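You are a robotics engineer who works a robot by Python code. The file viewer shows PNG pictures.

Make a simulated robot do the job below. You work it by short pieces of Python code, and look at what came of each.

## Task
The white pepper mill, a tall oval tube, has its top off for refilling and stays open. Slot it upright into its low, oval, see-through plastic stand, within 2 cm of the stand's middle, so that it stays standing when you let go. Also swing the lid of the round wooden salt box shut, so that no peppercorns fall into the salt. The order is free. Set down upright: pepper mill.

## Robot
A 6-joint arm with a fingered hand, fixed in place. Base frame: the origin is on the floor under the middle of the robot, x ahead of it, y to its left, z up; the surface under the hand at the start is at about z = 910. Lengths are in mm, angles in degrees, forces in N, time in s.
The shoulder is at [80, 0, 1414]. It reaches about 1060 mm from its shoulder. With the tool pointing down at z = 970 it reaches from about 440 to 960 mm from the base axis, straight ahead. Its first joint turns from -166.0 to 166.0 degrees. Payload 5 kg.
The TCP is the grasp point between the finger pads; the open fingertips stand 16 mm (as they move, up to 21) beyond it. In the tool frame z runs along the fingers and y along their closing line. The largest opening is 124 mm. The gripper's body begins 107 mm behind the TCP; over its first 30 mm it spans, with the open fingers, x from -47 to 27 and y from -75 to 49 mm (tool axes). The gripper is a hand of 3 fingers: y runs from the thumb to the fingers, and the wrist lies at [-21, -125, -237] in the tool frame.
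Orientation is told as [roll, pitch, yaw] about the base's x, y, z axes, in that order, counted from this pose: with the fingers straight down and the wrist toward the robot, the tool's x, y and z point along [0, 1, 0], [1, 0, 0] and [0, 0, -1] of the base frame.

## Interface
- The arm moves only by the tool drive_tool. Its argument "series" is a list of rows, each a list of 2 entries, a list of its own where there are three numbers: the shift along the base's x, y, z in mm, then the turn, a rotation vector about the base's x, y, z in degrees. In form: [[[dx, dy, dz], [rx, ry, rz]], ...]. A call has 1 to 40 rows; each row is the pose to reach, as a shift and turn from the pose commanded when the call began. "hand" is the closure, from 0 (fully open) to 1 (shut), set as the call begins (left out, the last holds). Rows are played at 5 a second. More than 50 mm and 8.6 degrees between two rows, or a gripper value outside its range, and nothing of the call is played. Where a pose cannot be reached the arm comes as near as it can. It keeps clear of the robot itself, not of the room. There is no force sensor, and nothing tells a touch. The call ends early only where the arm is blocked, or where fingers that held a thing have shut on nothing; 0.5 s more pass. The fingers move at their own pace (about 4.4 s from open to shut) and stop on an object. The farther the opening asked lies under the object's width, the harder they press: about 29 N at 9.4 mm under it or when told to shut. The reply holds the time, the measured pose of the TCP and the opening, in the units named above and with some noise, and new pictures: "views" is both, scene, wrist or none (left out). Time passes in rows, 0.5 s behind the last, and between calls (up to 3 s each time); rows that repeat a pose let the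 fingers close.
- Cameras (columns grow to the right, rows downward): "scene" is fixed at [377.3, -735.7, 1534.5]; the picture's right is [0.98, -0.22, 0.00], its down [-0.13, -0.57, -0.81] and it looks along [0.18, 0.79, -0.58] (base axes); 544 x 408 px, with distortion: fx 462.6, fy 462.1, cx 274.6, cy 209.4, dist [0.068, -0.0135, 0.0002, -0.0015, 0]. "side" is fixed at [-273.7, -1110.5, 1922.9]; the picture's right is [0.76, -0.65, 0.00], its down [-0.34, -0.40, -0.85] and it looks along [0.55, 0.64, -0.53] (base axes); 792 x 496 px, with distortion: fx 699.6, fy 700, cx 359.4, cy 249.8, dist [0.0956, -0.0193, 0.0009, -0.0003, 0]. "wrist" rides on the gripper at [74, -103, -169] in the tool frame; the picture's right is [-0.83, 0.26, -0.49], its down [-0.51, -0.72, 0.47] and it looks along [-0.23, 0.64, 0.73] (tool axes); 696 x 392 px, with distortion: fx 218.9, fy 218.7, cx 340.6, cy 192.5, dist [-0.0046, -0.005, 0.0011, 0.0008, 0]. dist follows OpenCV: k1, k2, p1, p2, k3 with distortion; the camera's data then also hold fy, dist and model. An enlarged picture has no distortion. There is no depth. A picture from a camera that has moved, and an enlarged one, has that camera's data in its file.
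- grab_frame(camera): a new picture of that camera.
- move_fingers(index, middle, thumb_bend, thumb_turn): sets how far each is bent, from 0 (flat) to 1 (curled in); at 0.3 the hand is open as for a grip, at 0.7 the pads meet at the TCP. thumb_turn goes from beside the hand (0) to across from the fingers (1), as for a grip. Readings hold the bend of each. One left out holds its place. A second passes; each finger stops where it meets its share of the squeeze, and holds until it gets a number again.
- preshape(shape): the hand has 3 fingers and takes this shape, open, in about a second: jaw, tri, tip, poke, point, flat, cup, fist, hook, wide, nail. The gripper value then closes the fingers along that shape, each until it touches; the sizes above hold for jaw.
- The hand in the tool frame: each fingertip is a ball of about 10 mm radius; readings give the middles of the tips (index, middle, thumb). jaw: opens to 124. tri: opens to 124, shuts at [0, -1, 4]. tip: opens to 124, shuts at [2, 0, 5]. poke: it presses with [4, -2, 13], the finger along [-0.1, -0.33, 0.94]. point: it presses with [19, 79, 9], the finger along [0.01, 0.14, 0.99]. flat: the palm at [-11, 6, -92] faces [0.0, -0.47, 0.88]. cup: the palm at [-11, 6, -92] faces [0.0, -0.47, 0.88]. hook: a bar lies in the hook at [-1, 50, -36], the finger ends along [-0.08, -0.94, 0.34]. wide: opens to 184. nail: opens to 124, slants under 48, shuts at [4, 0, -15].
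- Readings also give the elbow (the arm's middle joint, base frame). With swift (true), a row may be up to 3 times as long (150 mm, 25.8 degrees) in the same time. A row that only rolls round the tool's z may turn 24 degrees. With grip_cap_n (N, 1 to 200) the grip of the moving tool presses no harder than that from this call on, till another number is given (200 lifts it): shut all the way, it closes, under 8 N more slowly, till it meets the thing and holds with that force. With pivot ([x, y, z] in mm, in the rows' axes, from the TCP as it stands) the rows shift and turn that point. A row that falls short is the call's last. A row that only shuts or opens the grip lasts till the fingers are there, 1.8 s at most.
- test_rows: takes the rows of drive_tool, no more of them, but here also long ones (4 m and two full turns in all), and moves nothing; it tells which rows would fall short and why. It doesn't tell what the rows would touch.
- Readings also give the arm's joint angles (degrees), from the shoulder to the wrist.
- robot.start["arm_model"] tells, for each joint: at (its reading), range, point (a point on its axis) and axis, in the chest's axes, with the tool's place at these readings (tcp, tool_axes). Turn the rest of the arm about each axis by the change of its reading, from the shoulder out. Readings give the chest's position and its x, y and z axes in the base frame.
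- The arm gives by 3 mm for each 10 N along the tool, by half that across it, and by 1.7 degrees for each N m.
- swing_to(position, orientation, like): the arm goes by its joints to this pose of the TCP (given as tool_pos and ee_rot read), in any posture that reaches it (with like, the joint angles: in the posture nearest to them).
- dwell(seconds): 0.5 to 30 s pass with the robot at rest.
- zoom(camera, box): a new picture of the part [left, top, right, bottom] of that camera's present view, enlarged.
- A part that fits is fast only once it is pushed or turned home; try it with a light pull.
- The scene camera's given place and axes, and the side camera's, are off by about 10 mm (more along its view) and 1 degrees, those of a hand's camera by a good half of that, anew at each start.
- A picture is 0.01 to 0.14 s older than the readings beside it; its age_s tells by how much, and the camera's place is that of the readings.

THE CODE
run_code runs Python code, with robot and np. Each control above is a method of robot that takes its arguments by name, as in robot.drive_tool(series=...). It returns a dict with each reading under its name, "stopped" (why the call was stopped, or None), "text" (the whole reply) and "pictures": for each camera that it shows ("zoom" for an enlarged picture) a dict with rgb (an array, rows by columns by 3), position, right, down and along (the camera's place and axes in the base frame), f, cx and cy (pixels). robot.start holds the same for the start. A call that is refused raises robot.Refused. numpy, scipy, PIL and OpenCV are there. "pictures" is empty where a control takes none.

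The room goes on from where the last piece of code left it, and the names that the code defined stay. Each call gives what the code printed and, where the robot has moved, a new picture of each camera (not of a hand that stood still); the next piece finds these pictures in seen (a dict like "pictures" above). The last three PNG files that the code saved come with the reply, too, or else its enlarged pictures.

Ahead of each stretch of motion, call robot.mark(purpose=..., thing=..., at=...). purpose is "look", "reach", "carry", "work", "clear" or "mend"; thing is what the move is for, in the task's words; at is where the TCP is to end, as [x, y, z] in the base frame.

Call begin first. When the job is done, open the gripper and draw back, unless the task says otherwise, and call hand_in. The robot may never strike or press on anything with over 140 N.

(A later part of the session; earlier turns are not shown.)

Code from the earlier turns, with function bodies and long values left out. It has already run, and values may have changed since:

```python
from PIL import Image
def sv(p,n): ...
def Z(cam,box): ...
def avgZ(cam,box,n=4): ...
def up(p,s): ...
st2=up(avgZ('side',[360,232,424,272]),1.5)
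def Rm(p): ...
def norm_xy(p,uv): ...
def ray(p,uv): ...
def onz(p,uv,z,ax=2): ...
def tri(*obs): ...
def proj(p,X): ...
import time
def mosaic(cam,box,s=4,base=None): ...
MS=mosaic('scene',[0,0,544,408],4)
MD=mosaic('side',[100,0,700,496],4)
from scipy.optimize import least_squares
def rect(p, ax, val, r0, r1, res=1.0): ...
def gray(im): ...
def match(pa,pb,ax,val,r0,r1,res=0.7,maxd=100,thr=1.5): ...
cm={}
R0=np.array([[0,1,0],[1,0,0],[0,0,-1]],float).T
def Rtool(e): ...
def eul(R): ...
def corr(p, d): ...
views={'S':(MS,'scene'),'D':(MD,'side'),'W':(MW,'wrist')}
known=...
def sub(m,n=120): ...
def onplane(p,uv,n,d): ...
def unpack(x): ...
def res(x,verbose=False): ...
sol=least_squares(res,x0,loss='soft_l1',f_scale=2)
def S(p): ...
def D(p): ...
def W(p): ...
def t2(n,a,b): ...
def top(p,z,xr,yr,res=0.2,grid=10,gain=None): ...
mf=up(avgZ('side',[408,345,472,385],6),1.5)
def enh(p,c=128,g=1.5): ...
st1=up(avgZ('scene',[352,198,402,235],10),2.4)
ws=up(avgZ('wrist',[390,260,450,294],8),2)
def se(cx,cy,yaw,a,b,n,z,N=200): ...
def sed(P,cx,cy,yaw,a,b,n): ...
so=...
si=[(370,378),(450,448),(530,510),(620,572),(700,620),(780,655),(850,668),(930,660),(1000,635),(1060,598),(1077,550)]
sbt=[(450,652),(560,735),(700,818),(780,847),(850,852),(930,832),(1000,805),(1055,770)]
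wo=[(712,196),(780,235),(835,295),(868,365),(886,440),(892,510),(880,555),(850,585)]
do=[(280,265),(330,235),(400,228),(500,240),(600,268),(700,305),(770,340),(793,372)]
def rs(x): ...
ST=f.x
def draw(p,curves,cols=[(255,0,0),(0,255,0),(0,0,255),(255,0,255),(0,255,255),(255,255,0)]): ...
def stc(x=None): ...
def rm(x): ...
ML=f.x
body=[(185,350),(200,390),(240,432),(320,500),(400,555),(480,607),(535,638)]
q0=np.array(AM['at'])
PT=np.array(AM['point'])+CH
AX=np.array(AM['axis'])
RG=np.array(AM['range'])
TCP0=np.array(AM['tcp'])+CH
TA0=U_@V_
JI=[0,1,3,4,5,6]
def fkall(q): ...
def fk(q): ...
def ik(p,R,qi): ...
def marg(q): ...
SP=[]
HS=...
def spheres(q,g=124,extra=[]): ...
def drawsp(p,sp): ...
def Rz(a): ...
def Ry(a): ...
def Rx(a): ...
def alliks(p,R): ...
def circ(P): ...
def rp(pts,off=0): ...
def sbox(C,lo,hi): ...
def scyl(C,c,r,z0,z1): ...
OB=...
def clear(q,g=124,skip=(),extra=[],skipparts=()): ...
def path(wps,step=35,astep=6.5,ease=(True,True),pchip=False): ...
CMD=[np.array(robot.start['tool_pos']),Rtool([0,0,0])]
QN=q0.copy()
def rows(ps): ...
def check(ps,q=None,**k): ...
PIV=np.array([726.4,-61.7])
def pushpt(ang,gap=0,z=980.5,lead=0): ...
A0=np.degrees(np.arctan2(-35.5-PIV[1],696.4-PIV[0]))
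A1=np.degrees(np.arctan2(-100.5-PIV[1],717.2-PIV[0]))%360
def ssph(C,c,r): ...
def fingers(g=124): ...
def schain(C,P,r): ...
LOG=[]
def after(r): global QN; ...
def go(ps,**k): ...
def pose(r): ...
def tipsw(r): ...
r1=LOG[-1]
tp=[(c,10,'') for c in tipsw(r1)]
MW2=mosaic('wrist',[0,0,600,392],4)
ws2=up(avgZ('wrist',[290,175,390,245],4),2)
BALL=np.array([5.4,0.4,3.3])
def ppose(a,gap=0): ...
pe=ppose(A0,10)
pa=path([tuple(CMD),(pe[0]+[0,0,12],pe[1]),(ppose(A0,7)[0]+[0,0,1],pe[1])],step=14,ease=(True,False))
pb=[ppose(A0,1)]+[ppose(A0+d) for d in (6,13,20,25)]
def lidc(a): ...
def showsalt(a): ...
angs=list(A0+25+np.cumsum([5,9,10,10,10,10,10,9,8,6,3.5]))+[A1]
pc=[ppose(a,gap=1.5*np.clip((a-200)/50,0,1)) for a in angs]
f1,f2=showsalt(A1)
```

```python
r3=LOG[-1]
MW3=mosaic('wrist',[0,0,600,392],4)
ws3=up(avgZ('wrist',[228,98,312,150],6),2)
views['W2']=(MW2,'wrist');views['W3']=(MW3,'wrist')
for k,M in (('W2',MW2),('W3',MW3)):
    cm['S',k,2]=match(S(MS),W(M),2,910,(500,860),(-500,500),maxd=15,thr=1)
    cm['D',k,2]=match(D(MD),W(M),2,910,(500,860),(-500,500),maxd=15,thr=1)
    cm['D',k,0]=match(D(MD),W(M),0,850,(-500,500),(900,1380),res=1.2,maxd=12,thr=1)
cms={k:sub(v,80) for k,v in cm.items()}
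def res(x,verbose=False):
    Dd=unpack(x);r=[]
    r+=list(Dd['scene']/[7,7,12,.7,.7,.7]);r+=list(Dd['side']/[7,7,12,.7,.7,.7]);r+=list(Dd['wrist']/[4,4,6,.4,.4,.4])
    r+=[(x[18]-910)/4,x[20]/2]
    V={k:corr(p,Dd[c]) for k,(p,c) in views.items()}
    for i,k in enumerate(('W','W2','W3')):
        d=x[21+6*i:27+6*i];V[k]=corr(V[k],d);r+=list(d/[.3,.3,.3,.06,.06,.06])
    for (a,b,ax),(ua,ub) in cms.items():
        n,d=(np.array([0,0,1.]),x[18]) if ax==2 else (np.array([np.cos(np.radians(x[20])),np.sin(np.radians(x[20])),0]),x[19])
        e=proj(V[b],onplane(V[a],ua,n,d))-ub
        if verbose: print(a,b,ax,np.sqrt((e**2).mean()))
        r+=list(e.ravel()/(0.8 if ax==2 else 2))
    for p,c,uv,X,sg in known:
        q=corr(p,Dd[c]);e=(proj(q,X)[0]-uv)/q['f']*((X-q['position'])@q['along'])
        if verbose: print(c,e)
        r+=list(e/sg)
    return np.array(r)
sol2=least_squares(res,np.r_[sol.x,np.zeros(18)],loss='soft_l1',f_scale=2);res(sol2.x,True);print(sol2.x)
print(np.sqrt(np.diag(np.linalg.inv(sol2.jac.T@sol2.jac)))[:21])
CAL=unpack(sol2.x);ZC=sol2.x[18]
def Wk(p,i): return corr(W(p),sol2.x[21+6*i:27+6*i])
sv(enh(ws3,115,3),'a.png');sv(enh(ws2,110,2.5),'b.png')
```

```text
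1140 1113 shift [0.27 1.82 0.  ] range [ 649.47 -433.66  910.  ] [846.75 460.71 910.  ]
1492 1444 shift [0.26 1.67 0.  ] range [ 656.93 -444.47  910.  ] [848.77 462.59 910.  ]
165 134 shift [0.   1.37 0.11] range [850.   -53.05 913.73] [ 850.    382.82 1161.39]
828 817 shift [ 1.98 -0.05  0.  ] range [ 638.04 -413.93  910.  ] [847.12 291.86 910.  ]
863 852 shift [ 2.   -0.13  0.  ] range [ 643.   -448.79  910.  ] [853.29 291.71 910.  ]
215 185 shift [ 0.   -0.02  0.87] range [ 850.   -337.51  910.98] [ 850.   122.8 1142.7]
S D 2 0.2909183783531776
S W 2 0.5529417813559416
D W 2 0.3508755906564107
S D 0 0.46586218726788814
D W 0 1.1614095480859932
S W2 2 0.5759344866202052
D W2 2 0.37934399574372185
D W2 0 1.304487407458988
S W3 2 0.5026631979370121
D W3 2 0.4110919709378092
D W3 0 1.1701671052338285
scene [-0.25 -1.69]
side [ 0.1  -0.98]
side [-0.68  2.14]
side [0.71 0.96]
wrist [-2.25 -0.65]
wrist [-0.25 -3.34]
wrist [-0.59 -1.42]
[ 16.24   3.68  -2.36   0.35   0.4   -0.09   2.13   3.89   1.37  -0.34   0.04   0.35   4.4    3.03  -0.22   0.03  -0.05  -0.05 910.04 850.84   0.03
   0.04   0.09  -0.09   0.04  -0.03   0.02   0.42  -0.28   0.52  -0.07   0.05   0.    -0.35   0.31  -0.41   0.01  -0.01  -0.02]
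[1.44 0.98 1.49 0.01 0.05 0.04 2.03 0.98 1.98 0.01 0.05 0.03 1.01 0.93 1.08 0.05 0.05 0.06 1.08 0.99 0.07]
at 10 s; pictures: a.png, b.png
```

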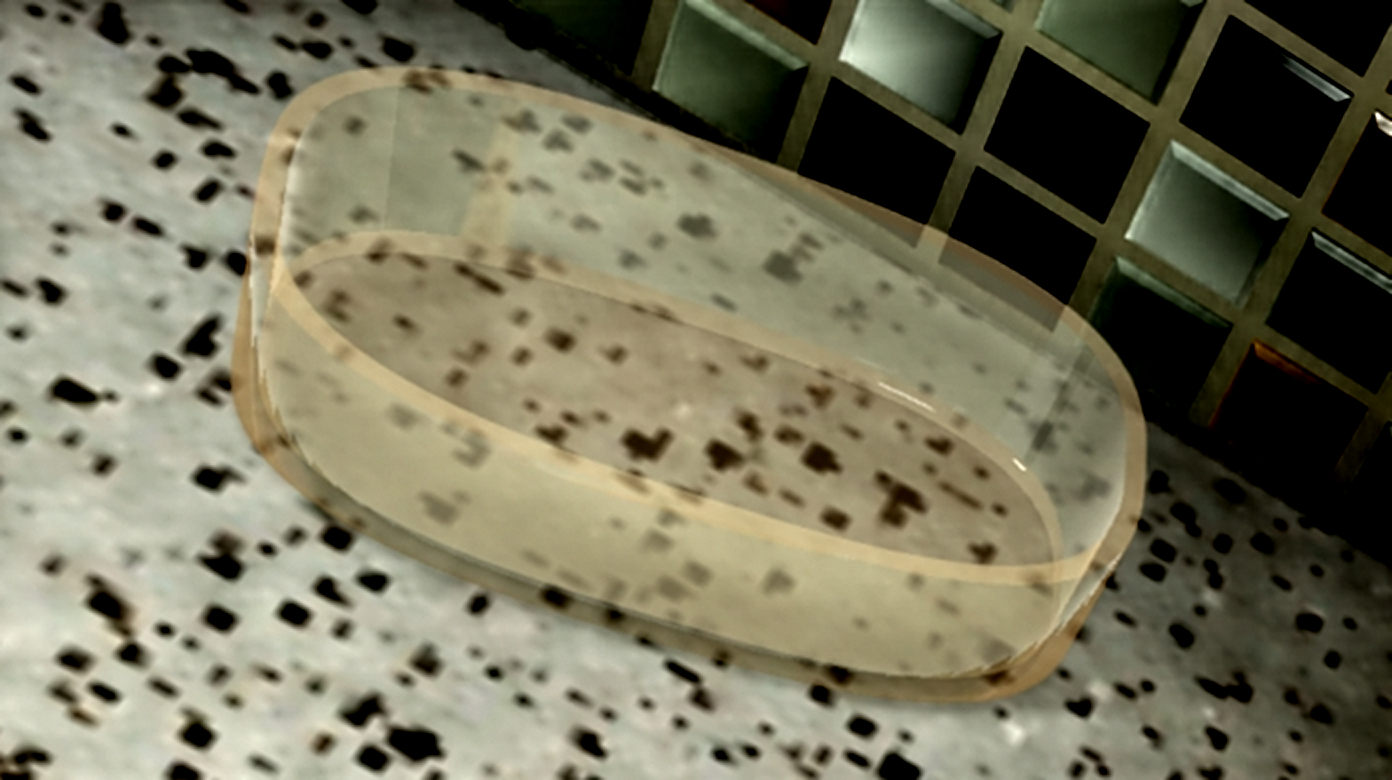

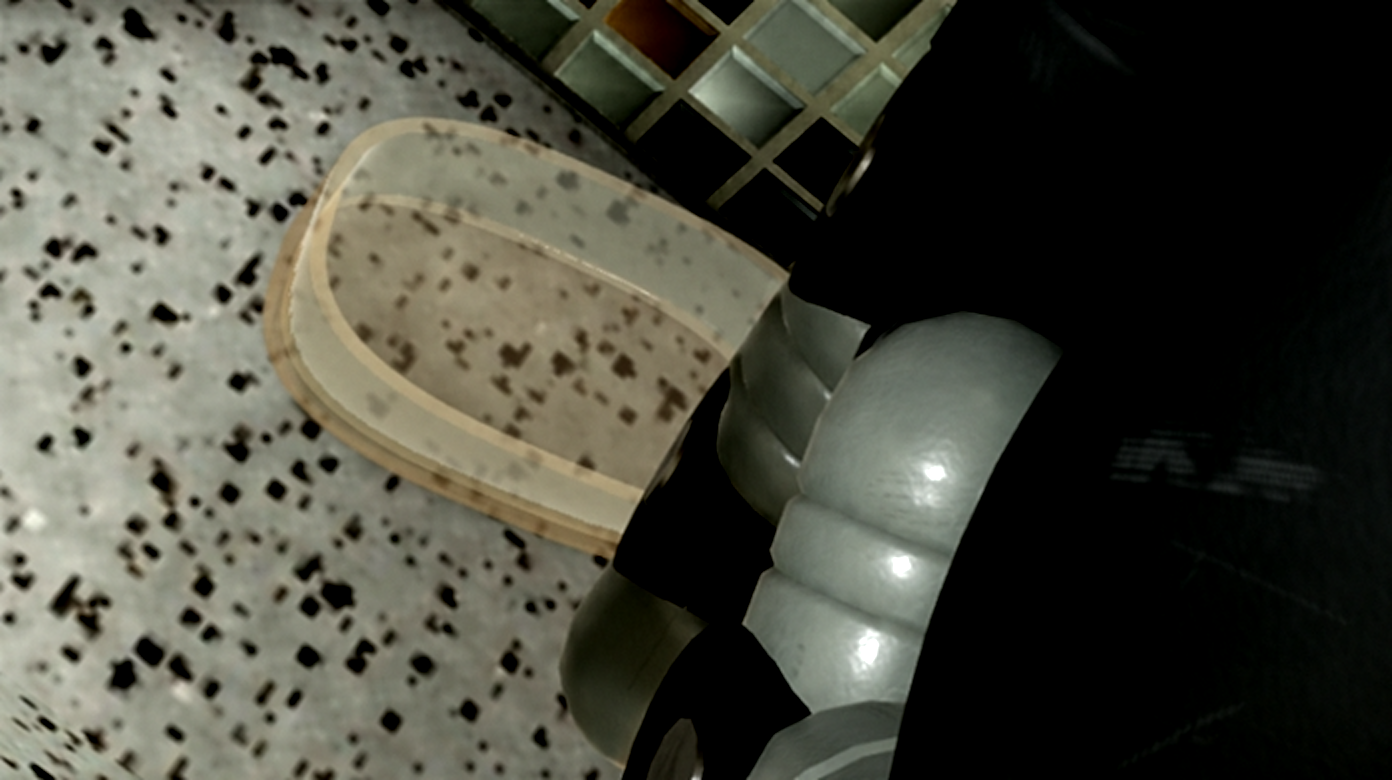

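```python
C1=unpack(sol.x)
for X in tipsw(r1):
    known.append((MS,'scene',proj(corr(MS,C1['scene']),X)[0],X,1.0));known.append((MD,'side',proj(corr(MD,C1['side']),X)[0],X,1.0))
_res=res
def res3(x,verbose=False):
    r=_res(x,verbose);r[20:38]*=0.4;return r
sol2=least_squares(res3,sol2.x,loss='soft_l1',f_scale=2);print(sol2.x);CAL=unpack(sol2.x);ZC=sol2.x[18]
w3o=[(252,210),(268,140),(300,95),(350,71),(420,67),(520,82),(620,110),(720,146),(850,195),(950,237),(1040,288),(1110,345),(1140,405),(1146,470),(1132,535),(1040,586),(960,580),(860,563),(760,536),(660,506),(560,472),(460,430),(380,385),(310,337)]
w3i=[(298,145),(330,106),(390,86),(480,91),(580,117),(1090,350),(1122,405),(1128,470),(1112,525),(1075,556),(1020,567),(940,561),(840,541),(740,513),(600,465),(500,426),(420,387),(340,335),(295,282)]
w3b=[(240,425),(290,485),(380,545),(500,598),(650,647),(780,680),(900,700),(980,703),(1040,683)]
w2o=[(330,172),(365,132),(420,117),(490,128),(570,157),(660,198),(740,240),(620,507),(540,477),(460,441),(390,399),(340,352),(313,295)]
w2i=[(380,145),(420,134),(500,146),(620,482),(540,450),(460,412),(400,375),(355,330),(330,280),(329,230)]
def rs(x):
    cx,cy,yaw,a,b,n,zt,t,tb=x;O=(cx,cy,yaw,a,b,n);I=(cx,cy,yaw,a-t,b-t,n);B=(cx,cy,yaw,a-tb,b-tb,n)
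    return np.r_[sed(onz(S(st1),so,zt),*O),.4*sed(onz(S(st1),si,zt),*I),.5*sed(onz(S(st1),sbt,ZC+.5),*B),sed(onz(Wk(ws,0),wo,zt),*O),.5*sed(onz(D(st2),do,zt),*O),
      sed(onz(Wk(ws3,2),w3o,zt),*O),sed(onz(Wk(ws3,2),w3i,zt),*I),.5*sed(onz(Wk(ws3,2),w3b,ZC+.5),*B),sed(onz(Wk(ws2,1),w2o,zt),*O),sed(onz(Wk(ws2,1),w2i,zt),*I)]
f=least_squares(rs,ST);ST=f.x;print('stand',ST,f.fun.std())
f=least_squares(rm,ML);ML=f.x;print('mill',ML,f.fun.std())
for z in (937,938,939,940): print(z,sed(onz(D(mf),body,z),*ML[:6]))
t2('crumb',(720,1541),(828,1407));t2('crank top',(1381,1567),(1235,1238))
Image.fromarray(draw(enh(Wk(ws3,2),115,3),stc())).save('a.png')
del OB['lid']
for tilt,dy,ro in ((48,-8,4),(50,-6,5),(52,-5,5),(50,-10,4),(46,-10,4)):
    Rg=Rz(dy)@Rx(-ro)@Ry(-tilt)@Rz(90)@R0;o=[]
    print(tilt,dy,ro,(np.array([[8.5,50,8],[-16,50,9],[0,-51,6]])@Rg.T).round(1).tolist())
    for p,yw in (([558,-381,1021.],.6),([575,-378,1050.],.6),([805,26,1013.],17.5)):
        R=Rz(yw)@Rg;q,e=ik(np.array(p)-R@[-2,0,7],R,[40,35,0,80,55,-105,-130]);print('   ',round(marg(q)),clear(q,g=106,skip=('mill',))[:5])
```

```text
[ 14.8    2.78  -0.05   0.35   0.46  -0.05  -0.99   3.45   3.75  -0.34   0.1    0.39   2.79   2.11  -0.12   0.01  -0.01   0.   909.84 850.57  -0.04
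   0.07   0.21   0.04   0.04  -0.03   0.02   0.5   -0.44   0.52  -0.11   0.02  -0.    -0.64   0.66  -0.83   0.01  -0.01  -0.01]
stand [804.75  26.09  17.97  23.45  40.39   2.84 930.38   2.33   1.84] 0.30419997722796144
mill [ 559.09 -381.17    0.71   23.09   40.8     2.92 1037.58] 0.2177234578825282
937 [-0.73 -0.74 -1.31 -1.1  -1.25 -1.19 -0.89]
938 [-0.57 -0.24 -0.61 -0.28 -0.4  -0.28  0.09]
939 [-0.35  0.29  0.1   0.55  0.44  0.63  1.06]
940 [-0.05  0.84  0.81  1.37  1.29  1.54  2.04]
crumb [ 348.9  -315.56  929.06] [0.1, 0.1]
crank top [ 557.69 -425.48 1006.32] [0.6, 0.6]
48 -8 4 [[7.1, 48.6, -15.1], [24.2, 47.4, 2.4], [-2.7, -51.3, -0.4]]
    5 [(20, 'bone3', 'finger'), (21, 'bowl', 'finger'), (27, 'bone', 'fore'), (31, 'pot', 'cam'), (42, 'food', 'finger')]
    5 [(21, 'bone', 'elbow'), (31, 'bowl', 'elbow'), (45, 'pot', 'cam'), (51, 'bone3', 'finger'), (53, 'food', 'fore')]
    29 [(23, 'post', 'finger'), (26, 'bowl', 'elbow'), (26, 'wall', 'finger'), (34, 'food', 'fore'), (48, 'bone2', 'fore')]
50 -6 5 [[5.8, 48.5, -16.0], [22.4, 48.3, 2.1], [-0.8, -51.3, 0.6]]
    5 [(16, 'bone3', 'finger'), (17, 'bowl', 'finger'), (24, 'pot', 'cam'), (28, 'bone', 'fore'), (40, 'food', 'finger')]
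    5 [(22, 'bone', 'elbow'), (31, 'bowl', 'elbow'), (38, 'pot', 'cam'), (47, 'bone3', 'finger'), (50, 'pothandle', 'cam')]
    29 [(24, 'post', 'finger'), (24, 'wall', 'finger'), (25, 'bowl', 'elbow'), (31, 'food', 'fore'), (45, 'bone2', 'fore')]
52 -5 5 [[5.3, 48.5, -15.9], [21.3, 48.8, 2.7], [0.3, -51.3, 0.8]]
    6 [(13, 'bone3', 'finger'), (15, 'bowl', 'finger'), (20, 'pot', 'cam'), (30, 'bone', 'fore'), (36, 'pothandle', 'cam')]
    5 [(24, 'bone', 'elbow'), (31, 'pot', 'cam'), (33, 'bowl', 'elbow'), (44, 'pothandle', 'cam'), (45, 'bone3', 'finger')]
    30 [(22, 'bowl', 'fore'), (23, 'wall', 'finger'), (25, 'post', 'finger'), (26, 'food', 'fore'), (41, 'bone2', 'fore')]
50 -10 4 [[9.2, 48.2, -15.1], [25.7, 46.6, 3.0], [-4.4, -51.2, -0.3]]
    8 [(19, 'bone3', 'finger'), (20, 'bowl', 'finger'), (29, 'bone', 'fore'), (37, 'pot', 'cam'), (41, 'food', 'finger')]
    7 [(24, 'bone', 'fore'), (33, 'bowl', 'elbow'), (48, 'pot', 'cam'), (51, 'bone3', 'finger'), (52, 'food', 'fore')]
    32 [(23, 'post', 'finger'), (24, 'bowl', 'fore'), (28, 'wall', 'finger'), (31, 'food', 'fore'), (48, 'bone2', 'fore')]
46 -10 4 [[8.4, 48.3, -15.1], [26.0, 46.4, 1.8], [-4.6, -51.1, -0.6]]
    6 [(23, 'bowl', 'finger'), (24, 'bone3', 'finger'), (25, 'bone', 'fore'), (40, 'pot', 'cam'), (44, 'food', 'finger')]
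    5 [(20, 'bone', 'elbow'), (29, 'bowl', 'elbow'), (51, 'food', 'fore'), (55, 'bone3', 'finger'), (55, 'pot', 'cam')]
    29 [(22, 'post', 'finger'), (27, 'bowl', 'elbow'), (28, 'wall', 'finger'), (39, 'food', 'fore'), (53, 'bone2', 'fore')]
at 10 s; pictures: a.png
```

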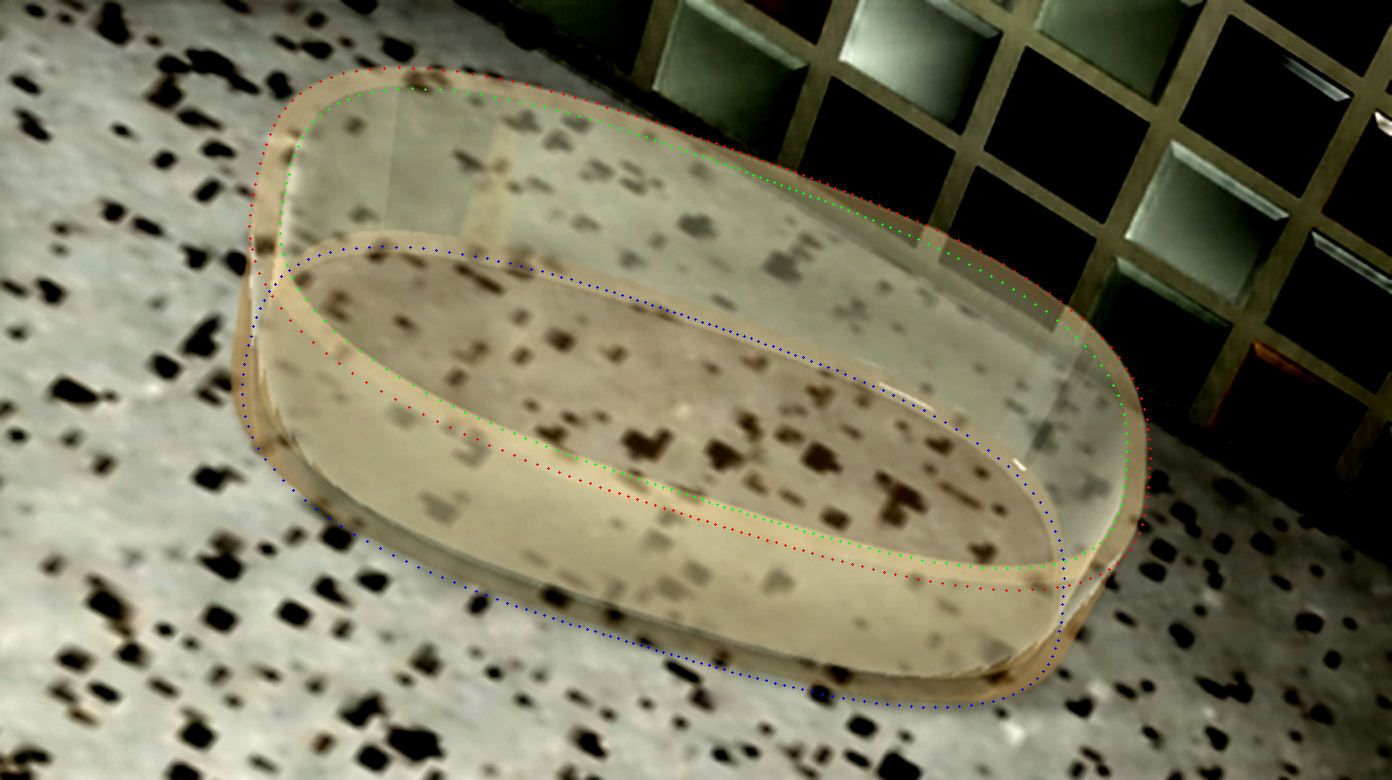

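```python
AXn=AX/np.maximum(np.linalg.norm(AX,axis=1),1e-9)[:,None]
KK=[np.array([[0,-a[2],a[1]],[a[2],0,-a[0]],[-a[1],a[0],0]]) for a in AXn]
def fkv(Q):
    n=len(Q);R=np.tile(np.eye(3),(n,1,1));t=np.zeros((n,3));out=[]
    for i in range(7):
        if i!=2:
            a=np.radians(Q[:,i]-q0[i])[:,None,None];Ri=np.eye(3)+np.sin(a)*KK[i]+(1-np.cos(a))*(KK[i]@KK[i])
            t=np.einsum('nij,nj->ni',R,PT[i]-Ri@PT[i])+t;R=R@Ri
        out.append((R,t))
    return out,R@TCP0+t,R@TA0
def sphv(Q,g,extra=[]):
    F,p,R=fkv(Q);H=HS+fingers(g)+list(extra)
    C=[F[i][0]@c+F[i][1] for i,c,r,n in SP]+[p+R@np.array(c,float) for c,r in H]
    return np.stack(C,1),np.array([s_[2] for s_ in SP]+[h[1] for h in H]),p,R
def optpath(qa,qb,n=16,g=124,want=24,jm=4):
    def full(x):
        Q=np.zeros((n+1,7));Q[0]=qa;Q[-1]=qb;Q[1:-1][:,JI]=x.reshape(-1,6);return Q
    def r(x):
        Q=full(x);Q2=np.vstack([Q,(Q[1:]+Q[:-1])/2]);C,rad,p,R=sphv(Q2,g);p=p[:n+1];R=R[:n+1]
        o=[np.diff(p,axis=0).ravel(),120*np.diff(R,axis=0).ravel(),3*np.diff(p,2,axis=0).ravel(),400*np.diff(R,2,axis=0).ravel()]
        for k,v in OB.items():
            d=(v[0](C.reshape(-1,3),*v[1:]).reshape(len(Q2),-1)-rad).min(1);o.append(10*np.maximum((14 if k=='mill' else want)-d,0))
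        o.append(30*np.maximum(jm-np.minimum(Q-RG[:,0],RG[:,1]-Q)[:,JI],0).ravel());return np.concatenate(o)
    s_=least_squares(r,np.linspace(qa,qb,n+1)[1:-1][:,JI].ravel(),max_nfev=60);return full(s_.x)
Rg=Rz(-7)@Rx(-4)@Ry(-49)@Rz(90)@R0
RG_=Rz(ML[2])@Rg
tb=np.array([[8.5,50,8],[-16,50,9],[0,-51,6]])@RG_.T
mid=((tb[0]+tb[1])/2+tb[2])/2
G=np.array([ML[0]-2-mid[0],ML[1],1023.5-tb[2,2]]);print('grasp',G,eul(RG_),G+tb)
PG=G+[-4,0,48]
up1=(CMD[0]+[-6,-8,62],Rtool([0,-2,3]))
qa,_=ik(*up1,QN);qb,_=ik(PG,RG_,[50,35,0,80,55,-105,-130]);print(qb,marg(qb))
t=time.time();Q=optpath(qa,qb,jm=3);print(time.time()-t)
for q in Q: p,R=fk(q);print(p.round(),eul(R).round(),q[JI].round(),round(marg(q)),clear(q)[:3])
```

```text
grasp [ 550.51 -381.17 1023.87] [-49.     4.    83.71] [[ 556.34 -332.45 1008.75]
 [ 573.21 -333.06 1026.54]
 [ 549.4  -432.51 1023.5 ]]
[  58.6    28.76    0.     96.92   63.3  -113.12 -127.35] 1.8827679643523823
21.55107021331787
[ 658. -102. 1046.] [-0. -2.  3.] [ 16.  21. 116.  12. -99. -13.] 16 [(29, 'bowl', 'fore'), (38, 'food', 'fore'), (46, 'salt', 'finger')]
[ 649. -115. 1053.] [-2. -1.  7.] [  18.   21.  116.   15. -101.  -19.] 14 [(26, 'bowl', 'fore'), (35, 'food', 'fore'), (51, 'salt', 'finger')]
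[ 639. -130. 1060.] [-3. -1. 12.] [  21.   22.  117.   17. -104.  -24.] 11 [(24, 'bowl', 'fore'), (35, 'food', 'fore'), (50, 'bone2', 'finger')]
[ 628. -144. 1066.] [-5. -0. 16.] [  23.   23.  117.   20. -106.  -29.] 9 [(24, 'bowl', 'fore'), (33, 'food', 'fore'), (41, 'wing', 'finger')]
[ 617. -158. 1071.] [-7.  0. 21.] [  25.   23.  118.   22. -108.  -35.] 7 [(24, 'bowl', 'fore'), (30, 'food', 'fore'), (31, 'wing', 'finger')]
[ 606. -174. 1077.] [-10.   0.  25.] [  27.   23.  119.   25. -110.  -41.] 5 [(24, 'bowl', 'elbow'), (29, 'food', 'fore'), (29, 'wing', 'finger')]
[ 594. -189. 1082.] [-13.   0.  30.] [  30.   23.  120.   27. -111.  -47.] 4 [(24, 'bowl', 'fore'), (29, 'food', 'fore'), (33, 'wing', 'finger')]
[ 581. -205. 1086.] [-16.   0.  34.] [  33.   22.  122.   30. -112.  -53.] 3 [(24, 'bowl', 'fore'), (31, 'bone', 'fore'), (31, 'food', 'fore')]
[ 569. -221. 1090.] [-20.  -0.  39.] [  36.   22.  123.   34. -112.  -59.] 3 [(25, 'bowl', 'fore'), (27, 'bone', 'fore'), (35, 'food', 'fore')]
[ 557. -238. 1094.] [-24.  -1.  44.] [  39.   21.  124.   38. -111.  -66.] 4 [(24, 'bone', 'fore'), (27, 'bowl', 'fore'), (40, 'food', 'fore')]
[ 547. -256. 1096.] [-28.  -1.  49.] [  43.   20.  124.   42. -111.  -74.] 4 [(24, 'bone', 'fore'), (30, 'bowl', 'fore'), (43, 'food', 'fore')]
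[ 540. -275. 1097.] [-32.  -1.  54.] [  47.   20.  122.   47. -111.  -81.] 4 [(24, 'bone', 'fore'), (33, 'bowl', 'fore'), (46, 'food', 'fore')]
[ 537. -295. 1094.] [-35.  -1.  60.] [  50.   21.  119.   51. -110.  -90.] 5 [(24, 'bone', 'fore'), (35, 'bowl', 'fore'), (49, 'food', 'fore')]
[ 537. -316. 1090.] [-39.  -0.  66.] [  53.   22.  115.   55. -110.  -99.] 5 [(24, 'bone', 'fore'), (37, 'bowl', 'fore'), (44, 'mill', 'finger')]
[ 540. -338. 1084.] [-42.   1.  72.] [  55.   24.  110.   59. -111. -108.] 4 [(26, 'bone', 'fore'), (37, 'bowl', 'elbow'), (37, 'mill', 'finger')]
[ 543. -359. 1078.] [-46.   2.  78.] [  57.   26.  104.   61. -112. -117.] 3 [(29, 'bone', 'fore'), (31, 'mill', 'finger'), (35, 'bowl', 'elbow')]
[ 547. -381. 1072.] [-49.   4.  84.] [  59.   29.   97.   63. -113. -127.] 2 [(24, 'mill', 'finger'), (26, 'bone', 'elbow'), (36, 'bowl', 'elbow')]
at 10 s; pictures: none, as the robot has not moved
```

```python
PG=G+[-12,0,42]
W_=[fk(q) for q in Q]
p2a=path([tuple(CMD),(CMD[0]+[-5,0,14],CMD[1]),up1],step=25)
p2=path([up1,W_[4],W_[8],W_[11],(W_[14][0]+[-4,-3,0],W_[14][1]),(PG,RG_)],step=32,astep=7)
q=check(p2a,g=0);q=check(p2,q)
tr=robot.test_rows(series=rows(p2a+p2+[(G,RG_)]))['text'];print(tr)
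if 'every row' in tr:
    robot.mark(purpose='clear',thing='lid of the salt box',at=[float(v) for v in up1[0]])
    r=go(p2a)
    robot.mark(purpose='reach',thing='pepper mill',at=[float(v) for v in G])
    after(robot.preshape(shape='jaw'))
    r=go(p2,hand=0.1)
```

```text
[662. -93. 991.] [ 0.  2. -4.] [ 13.  18. 111.   5. -94.  -7.] m 21 0.0 [(-6, 'salt', 'finger'), (25, 'bowl', 'fore'), (38, 'food', 'fore')]
[ 658.  -94. 1005.] [ 0.  2. -4.] [ 13.  19. 113.   5. -97.  -7.] m 18 0.0 [(5, 'salt', 'finger'), (30, 'bowl', 'fore'), (40, 'food', 'fore')]
[ 657.  -97. 1025.] [ 0.  1. -1.] [ 14.  20. 115.   8. -98.  -9.] m 17 0.0 [(24, 'salt', 'finger'), (32, 'bowl', 'fore'), (40, 'food', 'fore')]
[ 658. -100. 1040.] [ 0. -1.  1.] [ 16.  20. 116.  10. -99. -12.] m 16 0.0 [(30, 'bowl', 'fore'), (37, 'salt', 'finger'), (38, 'food', 'fore')]
[ 658. -102. 1046.] [-0. -2.  3.] [ 16.  21. 116.  12. -99. -13.] m 16 0.0 [(29, 'bowl', 'fore'), (38, 'food', 'fore'), (44, 'salt', 'finger')]
[ 653. -108. 1050.] [-1. -2.  5.] [  17.   21.  116.   14. -100.  -16.] m 15 0.0 [(27, 'bowl', 'fore'), (36, 'food', 'fore'), (49, 'salt', 'finger')]
[ 644. -122. 1056.] [-2. -1. 10.] [  19.   22.  117.   16. -102.  -21.] m 13 0.0 [(25, 'bowl', 'fore'), (34, 'food', 'fore'), (54, 'bone2', 'finger')]
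[ 629. -142. 1065.] [-5. -0. 16.] [  23.   23.  117.   20. -106.  -29.] m 9 0.0 [(24, 'bowl', 'fore'), (34, 'food', 'fore'), (42, 'wing', 'finger')]
[ 614. -163. 1073.] [-8.  0. 22.] [  25.   23.  118.   23. -109.  -36.] m 6 0.0 [(24, 'bowl', 'elbow'), (30, 'food', 'fore'), (30, 'wing', 'finger')]
[ 598. -182. 1080.] [-11.   1.  28.] [  29.   23.  120.   26. -111.  -44.] m 4 0.0 [(24, 'bowl', 'fore'), (29, 'food', 'fore'), (31, 'wing', 'finger')]
[ 584. -201. 1085.] [-15.   0.  33.] [  32.   22.  122.   29. -111.  -51.] m 4 0.0 [(24, 'bowl', 'fore'), (31, 'food', 'fore'), (33, 'bone', 'fore')]
[ 569. -220. 1090.] [-19.  -0.  39.] [  36.   22.  123.   33. -112.  -59.] m 3 0.0 [(25, 'bowl', 'fore'), (27, 'bone', 'fore'), (35, 'food', 'fore')]
[ 557. -239. 1094.] [-24.  -1.  44.] [  39.   21.  124.   38. -112.  -66.] m 3 0.0 [(24, 'bone', 'fore'), (27, 'bowl', 'fore'), (40, 'food', 'fore')]
[ 547. -257. 1096.] [-28.  -1.  49.] [  43.   20.  124.   42. -111.  -74.] m 4 0.0 [(23, 'bone', 'fore'), (30, 'bowl', 'fore'), (43, 'food', 'fore')]
[ 540. -277. 1096.] [-32.  -1.  55.] [  47.   20.  122.   47. -111.  -82.] m 4 0.0 [(24, 'bone', 'fore'), (33, 'bowl', 'fore'), (46, 'food', 'fore')]
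[ 536. -299. 1094.] [-36.  -1.  60.] [  50.   21.  119.   52. -111.  -91.] m 4 0.0 [(24, 'bone', 'fore'), (36, 'bowl', 'fore'), (50, 'food', 'fore')]
[ 535. -321. 1090.] [-39.  -0.  66.] [  53.   22.  115.   56. -111. -100.] m 4 0.0 [(25, 'bone', 'fore'), (38, 'bowl', 'fore'), (46, 'mill', 'finger')]
[ 536. -342. 1084.] [-43.   1.  72.] [  56.   24.  110.   59. -111. -109.] m 4 0.0 [(28, 'bone', 'fore'), (38, 'bowl', 'elbow'), (38, 'mill', 'finger')]
[ 537. -362. 1076.] [-46.   2.  78.] [  58.   26.  104.   62. -112. -118.] m 3 0.0 [(30, 'mill', 'finger'), (32, 'bone', 'fore'), (37, 'bowl', 'elbow')]
[ 538. -375. 1069.] [-48.   3.  82.] [  59.   27.  100.   63. -113. -125.] m 2 0.0 [(29, 'mill', 'finger'), (31, 'bone', 'elbow'), (38, 'bowl', 'elbow')]
[ 539. -381. 1066.] [-49.   4.  84.] [  59.   28.   97.   63. -113. -128.] m 2 0.0 [(21, 'mill', 'finger'), (30, 'bone', 'elbow'), (38, 'bowl', 'elbow')]
every row is in reach
fingertips at the last pose, as now bent (base frame): [[550.0, -382.0, 1017.0], [516.0, -378.0, 1070.0], [509.0, -381.0, 1049.0]]
cmd [ 658.28 -101.5  1046.31] [-0. -2.  3.] stopped None
clock: 11.5
tool_pos: [658.0, -101.6, 1046.4]
ee_rot: [0.1, -2.1, 3.1]
finger_gap: 0.0
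shape: poke
bend: [0.71, 0.93, 1.0, 1.0]
fingertips: [[5.4, 0.4, 3.3], [-13.5, -4.0, -57.0], [8.0, -5.9, -49.1]]
joint angles: [16.3, 20.5, 0.0, 116.0, 12.3, -98.8, -13.3]
elbow: [256.6, -51.3, 1037.0]
joints allow a turn about the tool's z of: [80.0, -60.0]
chest position: [-0.4, 0.3, 1413.8]
chest axes: [[1.0, -0.0002, -0.0001], [0.0002, 1.0, 0.0], [0.0001, 0.0, 1.0]]
clock: 12.4
tool_pos: [657.9, -101.9, 1046.1]
ee_rot: [0.1, -2.1, 3.1]
finger_gap: 117.0
shape: jaw
bend: [0.32, 0.33, 0.33, 0.97]
fingertips: [[8.4, 67.4, 5.2], [-15.1, 67.6, 4.6], [0.0, -68.9, 2.9]]
joint angles: [16.3, 20.5, 0.0, 115.9, 12.3, -98.8, -13.3]
elbow: [256.6, -51.3, 1037.0]
chest position: [-0.5, 0.3, 1413.8]
chest axes: [[1.0, -0.0002, 0.0], [0.0002, 1.0, 0.0], [0.0, 0.0, 1.0]]
cmd [ 538.51 -381.17 1065.87] [-49.     4.    83.71] stopped None
clock: 16.3
tool_pos: [539.1, -380.5, 1064.9]
ee_rot: [-48.9, 4.1, 83.8]
finger_gap: 113.3
shape: jaw
bend: [0.34, 0.34, 0.33, 0.97]
fingertips: [[7.8, 64.5, 5.0], [-15.5, 66.0, 5.7], [-0.3, -67.4, 4.1]]
joint angles: [59.2, 27.9, 0.0, 97.3, 63.3, -113.5, -128.1]
elbow: [196.3, -196.7, 1065.1]
joints allow a turn about the tool's z of: [240.0, 0.0]
chest position: [-0.5, 0.3, 1413.8]
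chest axes: [[1.0, -0.0002, 0.0], [0.0002, 1.0, 0.0], [0.0, 0.0, 1.0]]
at 16 s; pictures: scene, wrist, side
```

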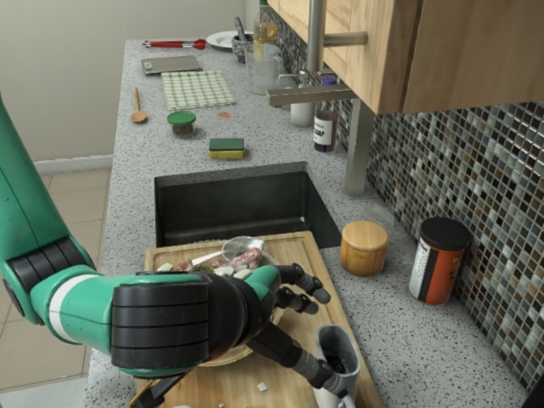

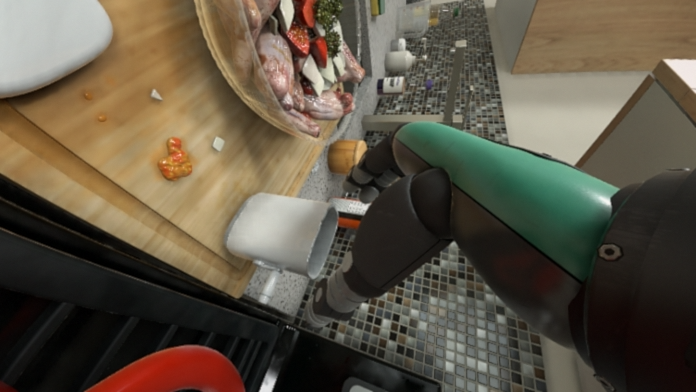

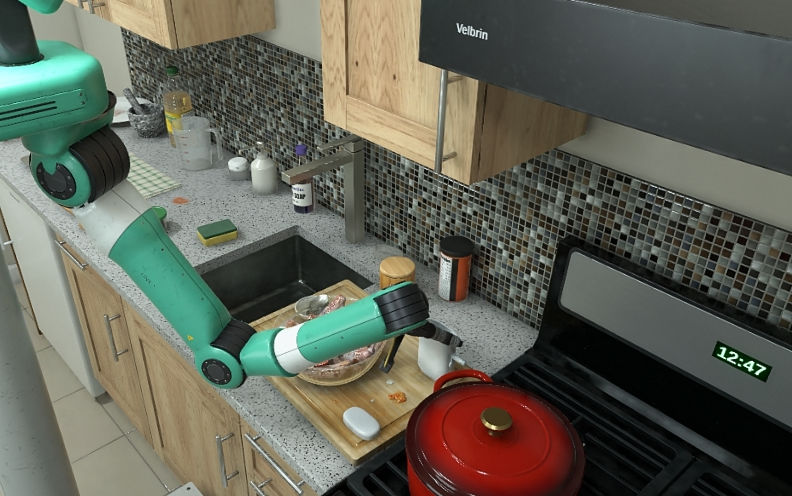

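```python
r4=LOG[-1]
wm=up(avgZ('wrist',[200,160,400,340],2),2.4)
cur=[se(*ML),se(*ML[:6],938.4),se(*ML[:3],ML[3]-4.1,ML[4]-4.1,ML[5],928)]
Image.fromarray(np.rot90(draw(W(wm),cur))[250:1400]).save('a.png')
c2=up(avgZ('side',[340,280,520,420],2),1.7)
q=QN
A=drawsp(D(c2),[s_ for s_ in spheres(q) if s_[2]=='cam']+[(np.array(c,float),13,'') for c in OB['pothandle'][1]])
Image.fromarray(A).save('b.png')
wp=up(avgZ('wrist',[40,270,280,392],2),2)
Image.fromarray(drawsp(W(wp),[(np.array(c,float),10,'') for c in OB['pothandle'][1]])).save('c.png')
print(W(wp)['position'])
```

```text
[ 353.48 -461.07 1130.79]
at 16 s; pictures: a.png, b.png, c.png
```

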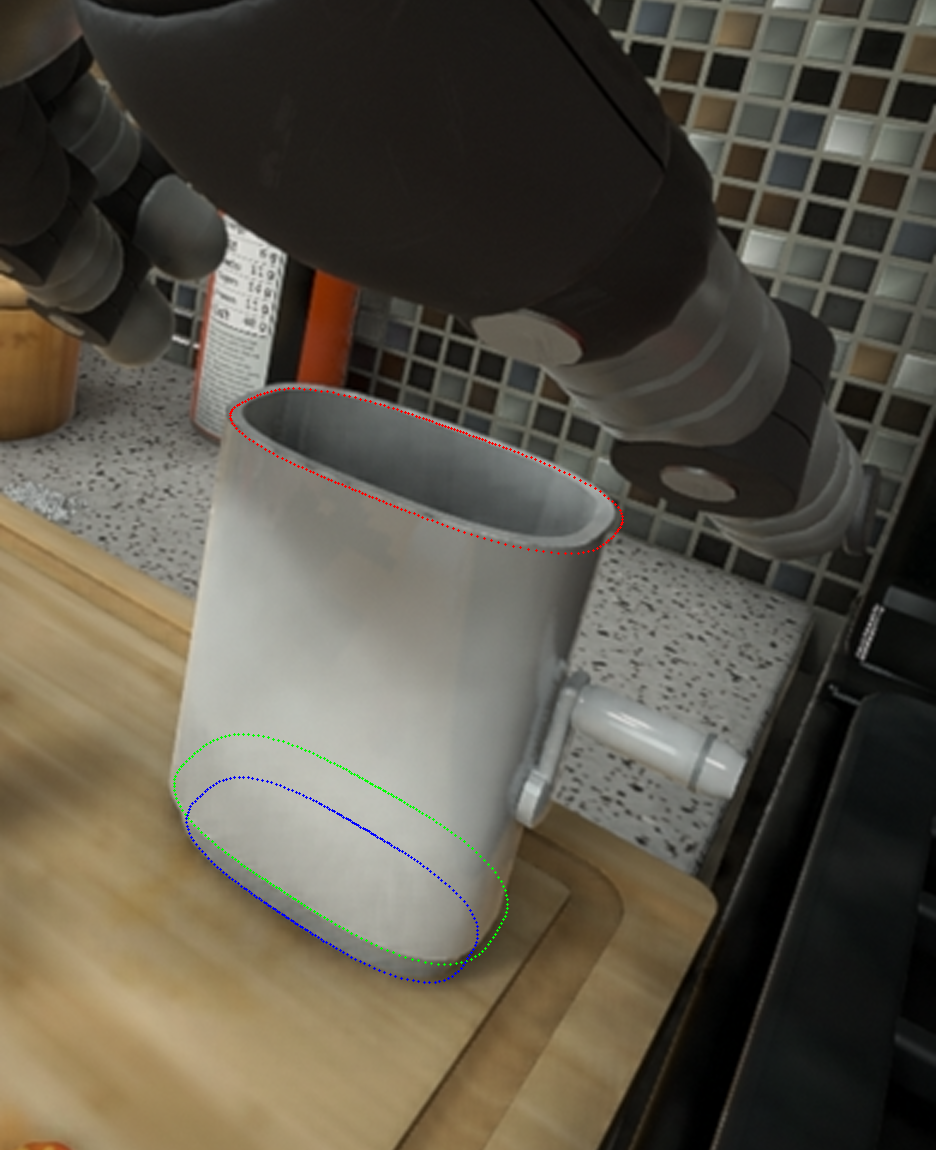

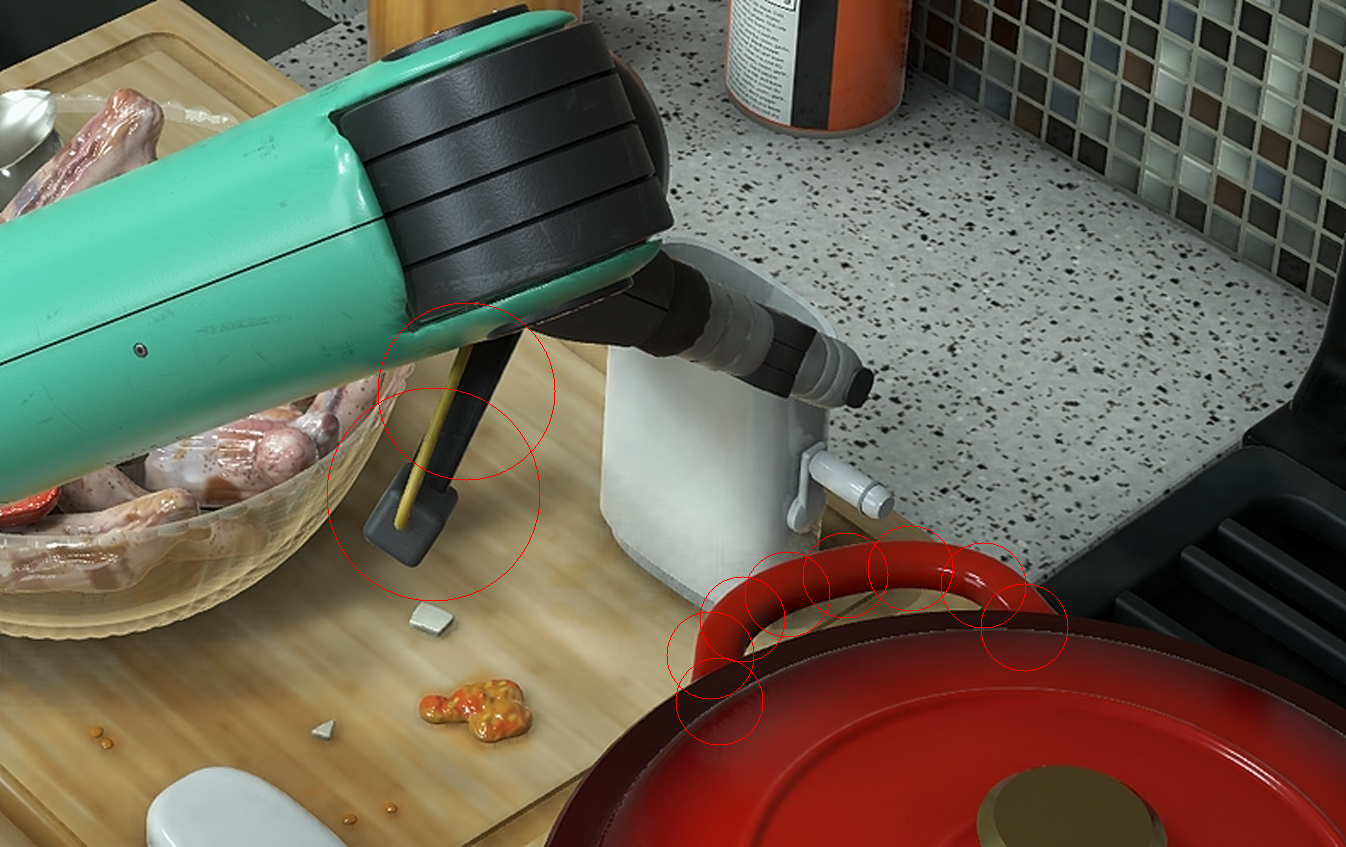

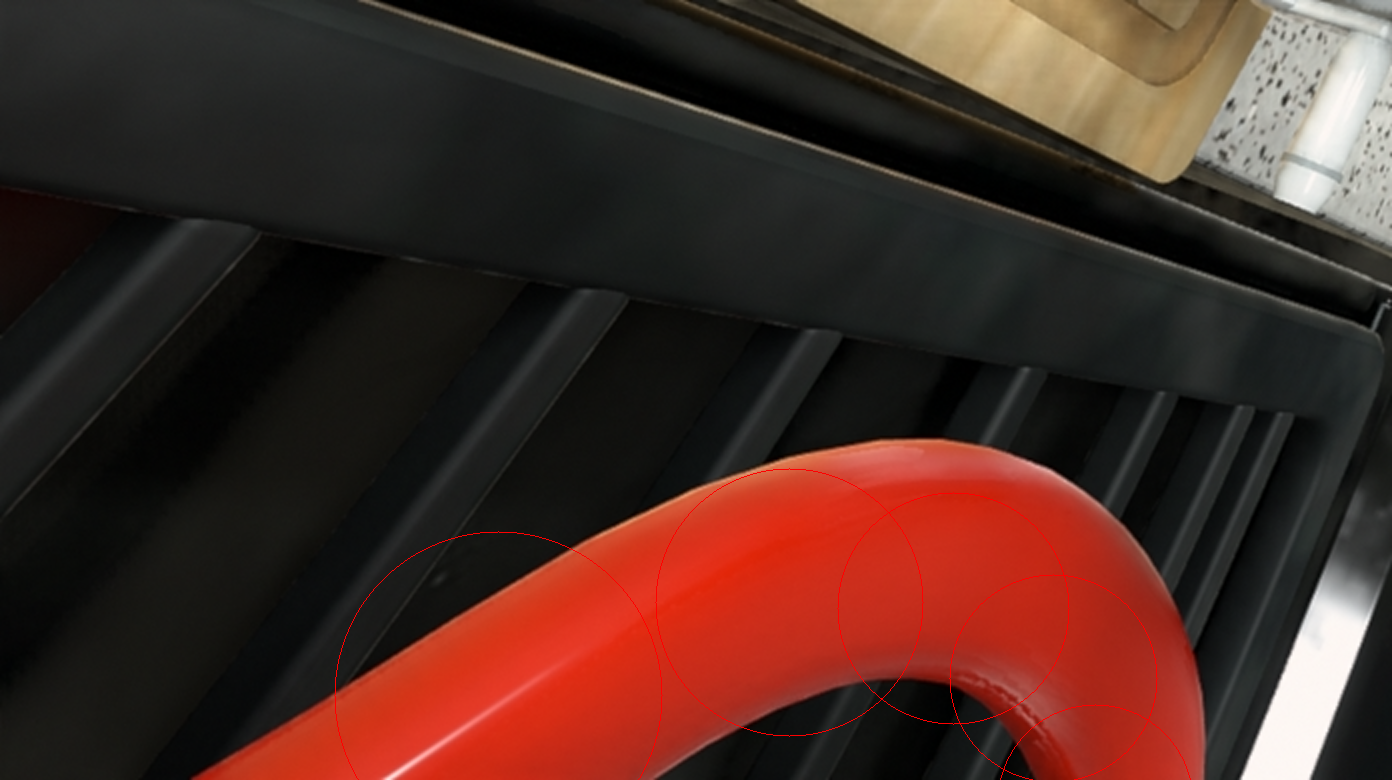

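```python
HS[-2]=((76,-108,-175),22);HS[-1]=((45,-98,-172),15)
p3=path([tuple(CMD),(G,RG_)],step=13)
check(p3,g=113)
r=go(p3)
print(tipsw(r))
r=go([(G,RG_)]*5,hand=1.0,grip_cap_n=18)
print(tipsw(r))
wm=up(avgZ('wrist',[215,150,415,330],2),2.4)
Image.fromarray(np.rot90(draw(W(wm),cur))[250:1400]).save('a.png')
c2=up(avgZ('side',[385,305,495,395],2),1.6)
Image.fromarray(draw(D(c2),cur)).save('b.png')
```

```text
[ 540. -381. 1062.] [-49.   4.  84.] [  59.   28.   97.   63. -113. -128.] m 2 0.0 [(15, 'mill', 'finger'), (30, 'bone', 'elbow'), (38, 'bowl', 'elbow')]
[ 542. -381. 1055.] [-49.   4.  84.] [  59.   27.   96.   63. -113. -129.] m 2 0.0 [(13, 'mill', 'finger'), (31, 'bone', 'elbow'), (35, 'bone3', 'finger')]
[ 545. -381. 1045.] [-49.   4.  84.] [  59.   27.   95.   62. -112. -131.] m 3 0.0 [(13, 'mill', 'finger'), (28, 'bone3', 'finger'), (31, 'bone', 'elbow')]
[ 547. -381. 1035.] [-49.   4.  84.] [  59.   26.   94.   62. -111. -132.] m 4 0.0 [(12, 'mill', 'finger'), (22, 'bone3', 'finger'), (27, 'bowl', 'finger')]
[ 549. -381. 1027.] [-49.   4.  84.] [  58.   26.   94.   61. -110. -133.] m 5 0.0 [(8, 'mill', 'finger'), (19, 'bone3', 'finger'), (21, 'bowl', 'finger')]
[ 551. -381. 1024.] [-49.   4.  84.] [  58.   26.   93.   61. -110. -133.] m 5 0.0 [(6, 'mill', 'finger'), (17, 'bone3', 'finger'), (19, 'bowl', 'finger')]
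cmd [ 550.51 -381.17 1023.87] [-49.     4.    83.71] stopped None
clock: 17.9
tool_pos: [551.0, -380.8, 1022.8]
ee_rot: [-48.9, 4.0, 83.9]
finger_gap: 113.3
shape: jaw
bend: [0.34, 0.34, 0.33, 0.97]
fingertips: [[7.8, 64.5, 5.0], [-15.5, 66.0, 5.7], [-0.3, -67.4, 4.1]]
joint angles: [58.2, 26.1, 0.0, 93.0, 60.9, -110.0, -133.5]
elbow: [194.6, -184.1, 1057.6]
joints allow a turn about the tool's z of: [250.0, -10.0]
chest position: [-0.5, 0.2, 1413.8]
chest axes: [[1.0, -0.0002, 0.0], [0.0002, 1.0, 0.0001], [0.0, -0.0001, 1.0]]
[[ 556.42 -317.31 1009.16]
 [ 572.46 -316.32 1026.11]
 [ 547.11 -448.18 1025.04]]
cmd [ 550.51 -381.17 1023.87] [-49.     4.    83.71] stopped None
clock: 20.9
tool_pos: [550.9, -380.8, 1023.2]
ee_rot: [-48.9, 3.8, 83.9]
finger_gap: 73.7
shape: jaw
bend: [0.49, 0.49, 0.44, 0.99]
fingertips: [[9.4, 42.3, 4.8], [-16.1, 42.4, 5.2], [1.5, -50.9, 4.1]]
joint angles: [58.2, 26.2, 0.0, 93.0, 60.9, -110.0, -133.4]
elbow: [194.6, -184.1, 1057.6]
joints allow a turn about the tool's z of: [250.0, -10.0]
chest position: [-0.5, 0.2, 1413.8]
chest axes: [[1.0, -0.0002, 0.0], [0.0002, 1.0, 0.0], [0.0, 0.0, 1.0]]
[[ 552.77 -339.23 1010.18]
 [ 569.88 -339.7  1029.08]
 [ 547.57 -431.78 1022.76]]
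at 21 s; pictures: scene, wrist, side, a.png, b.png
```

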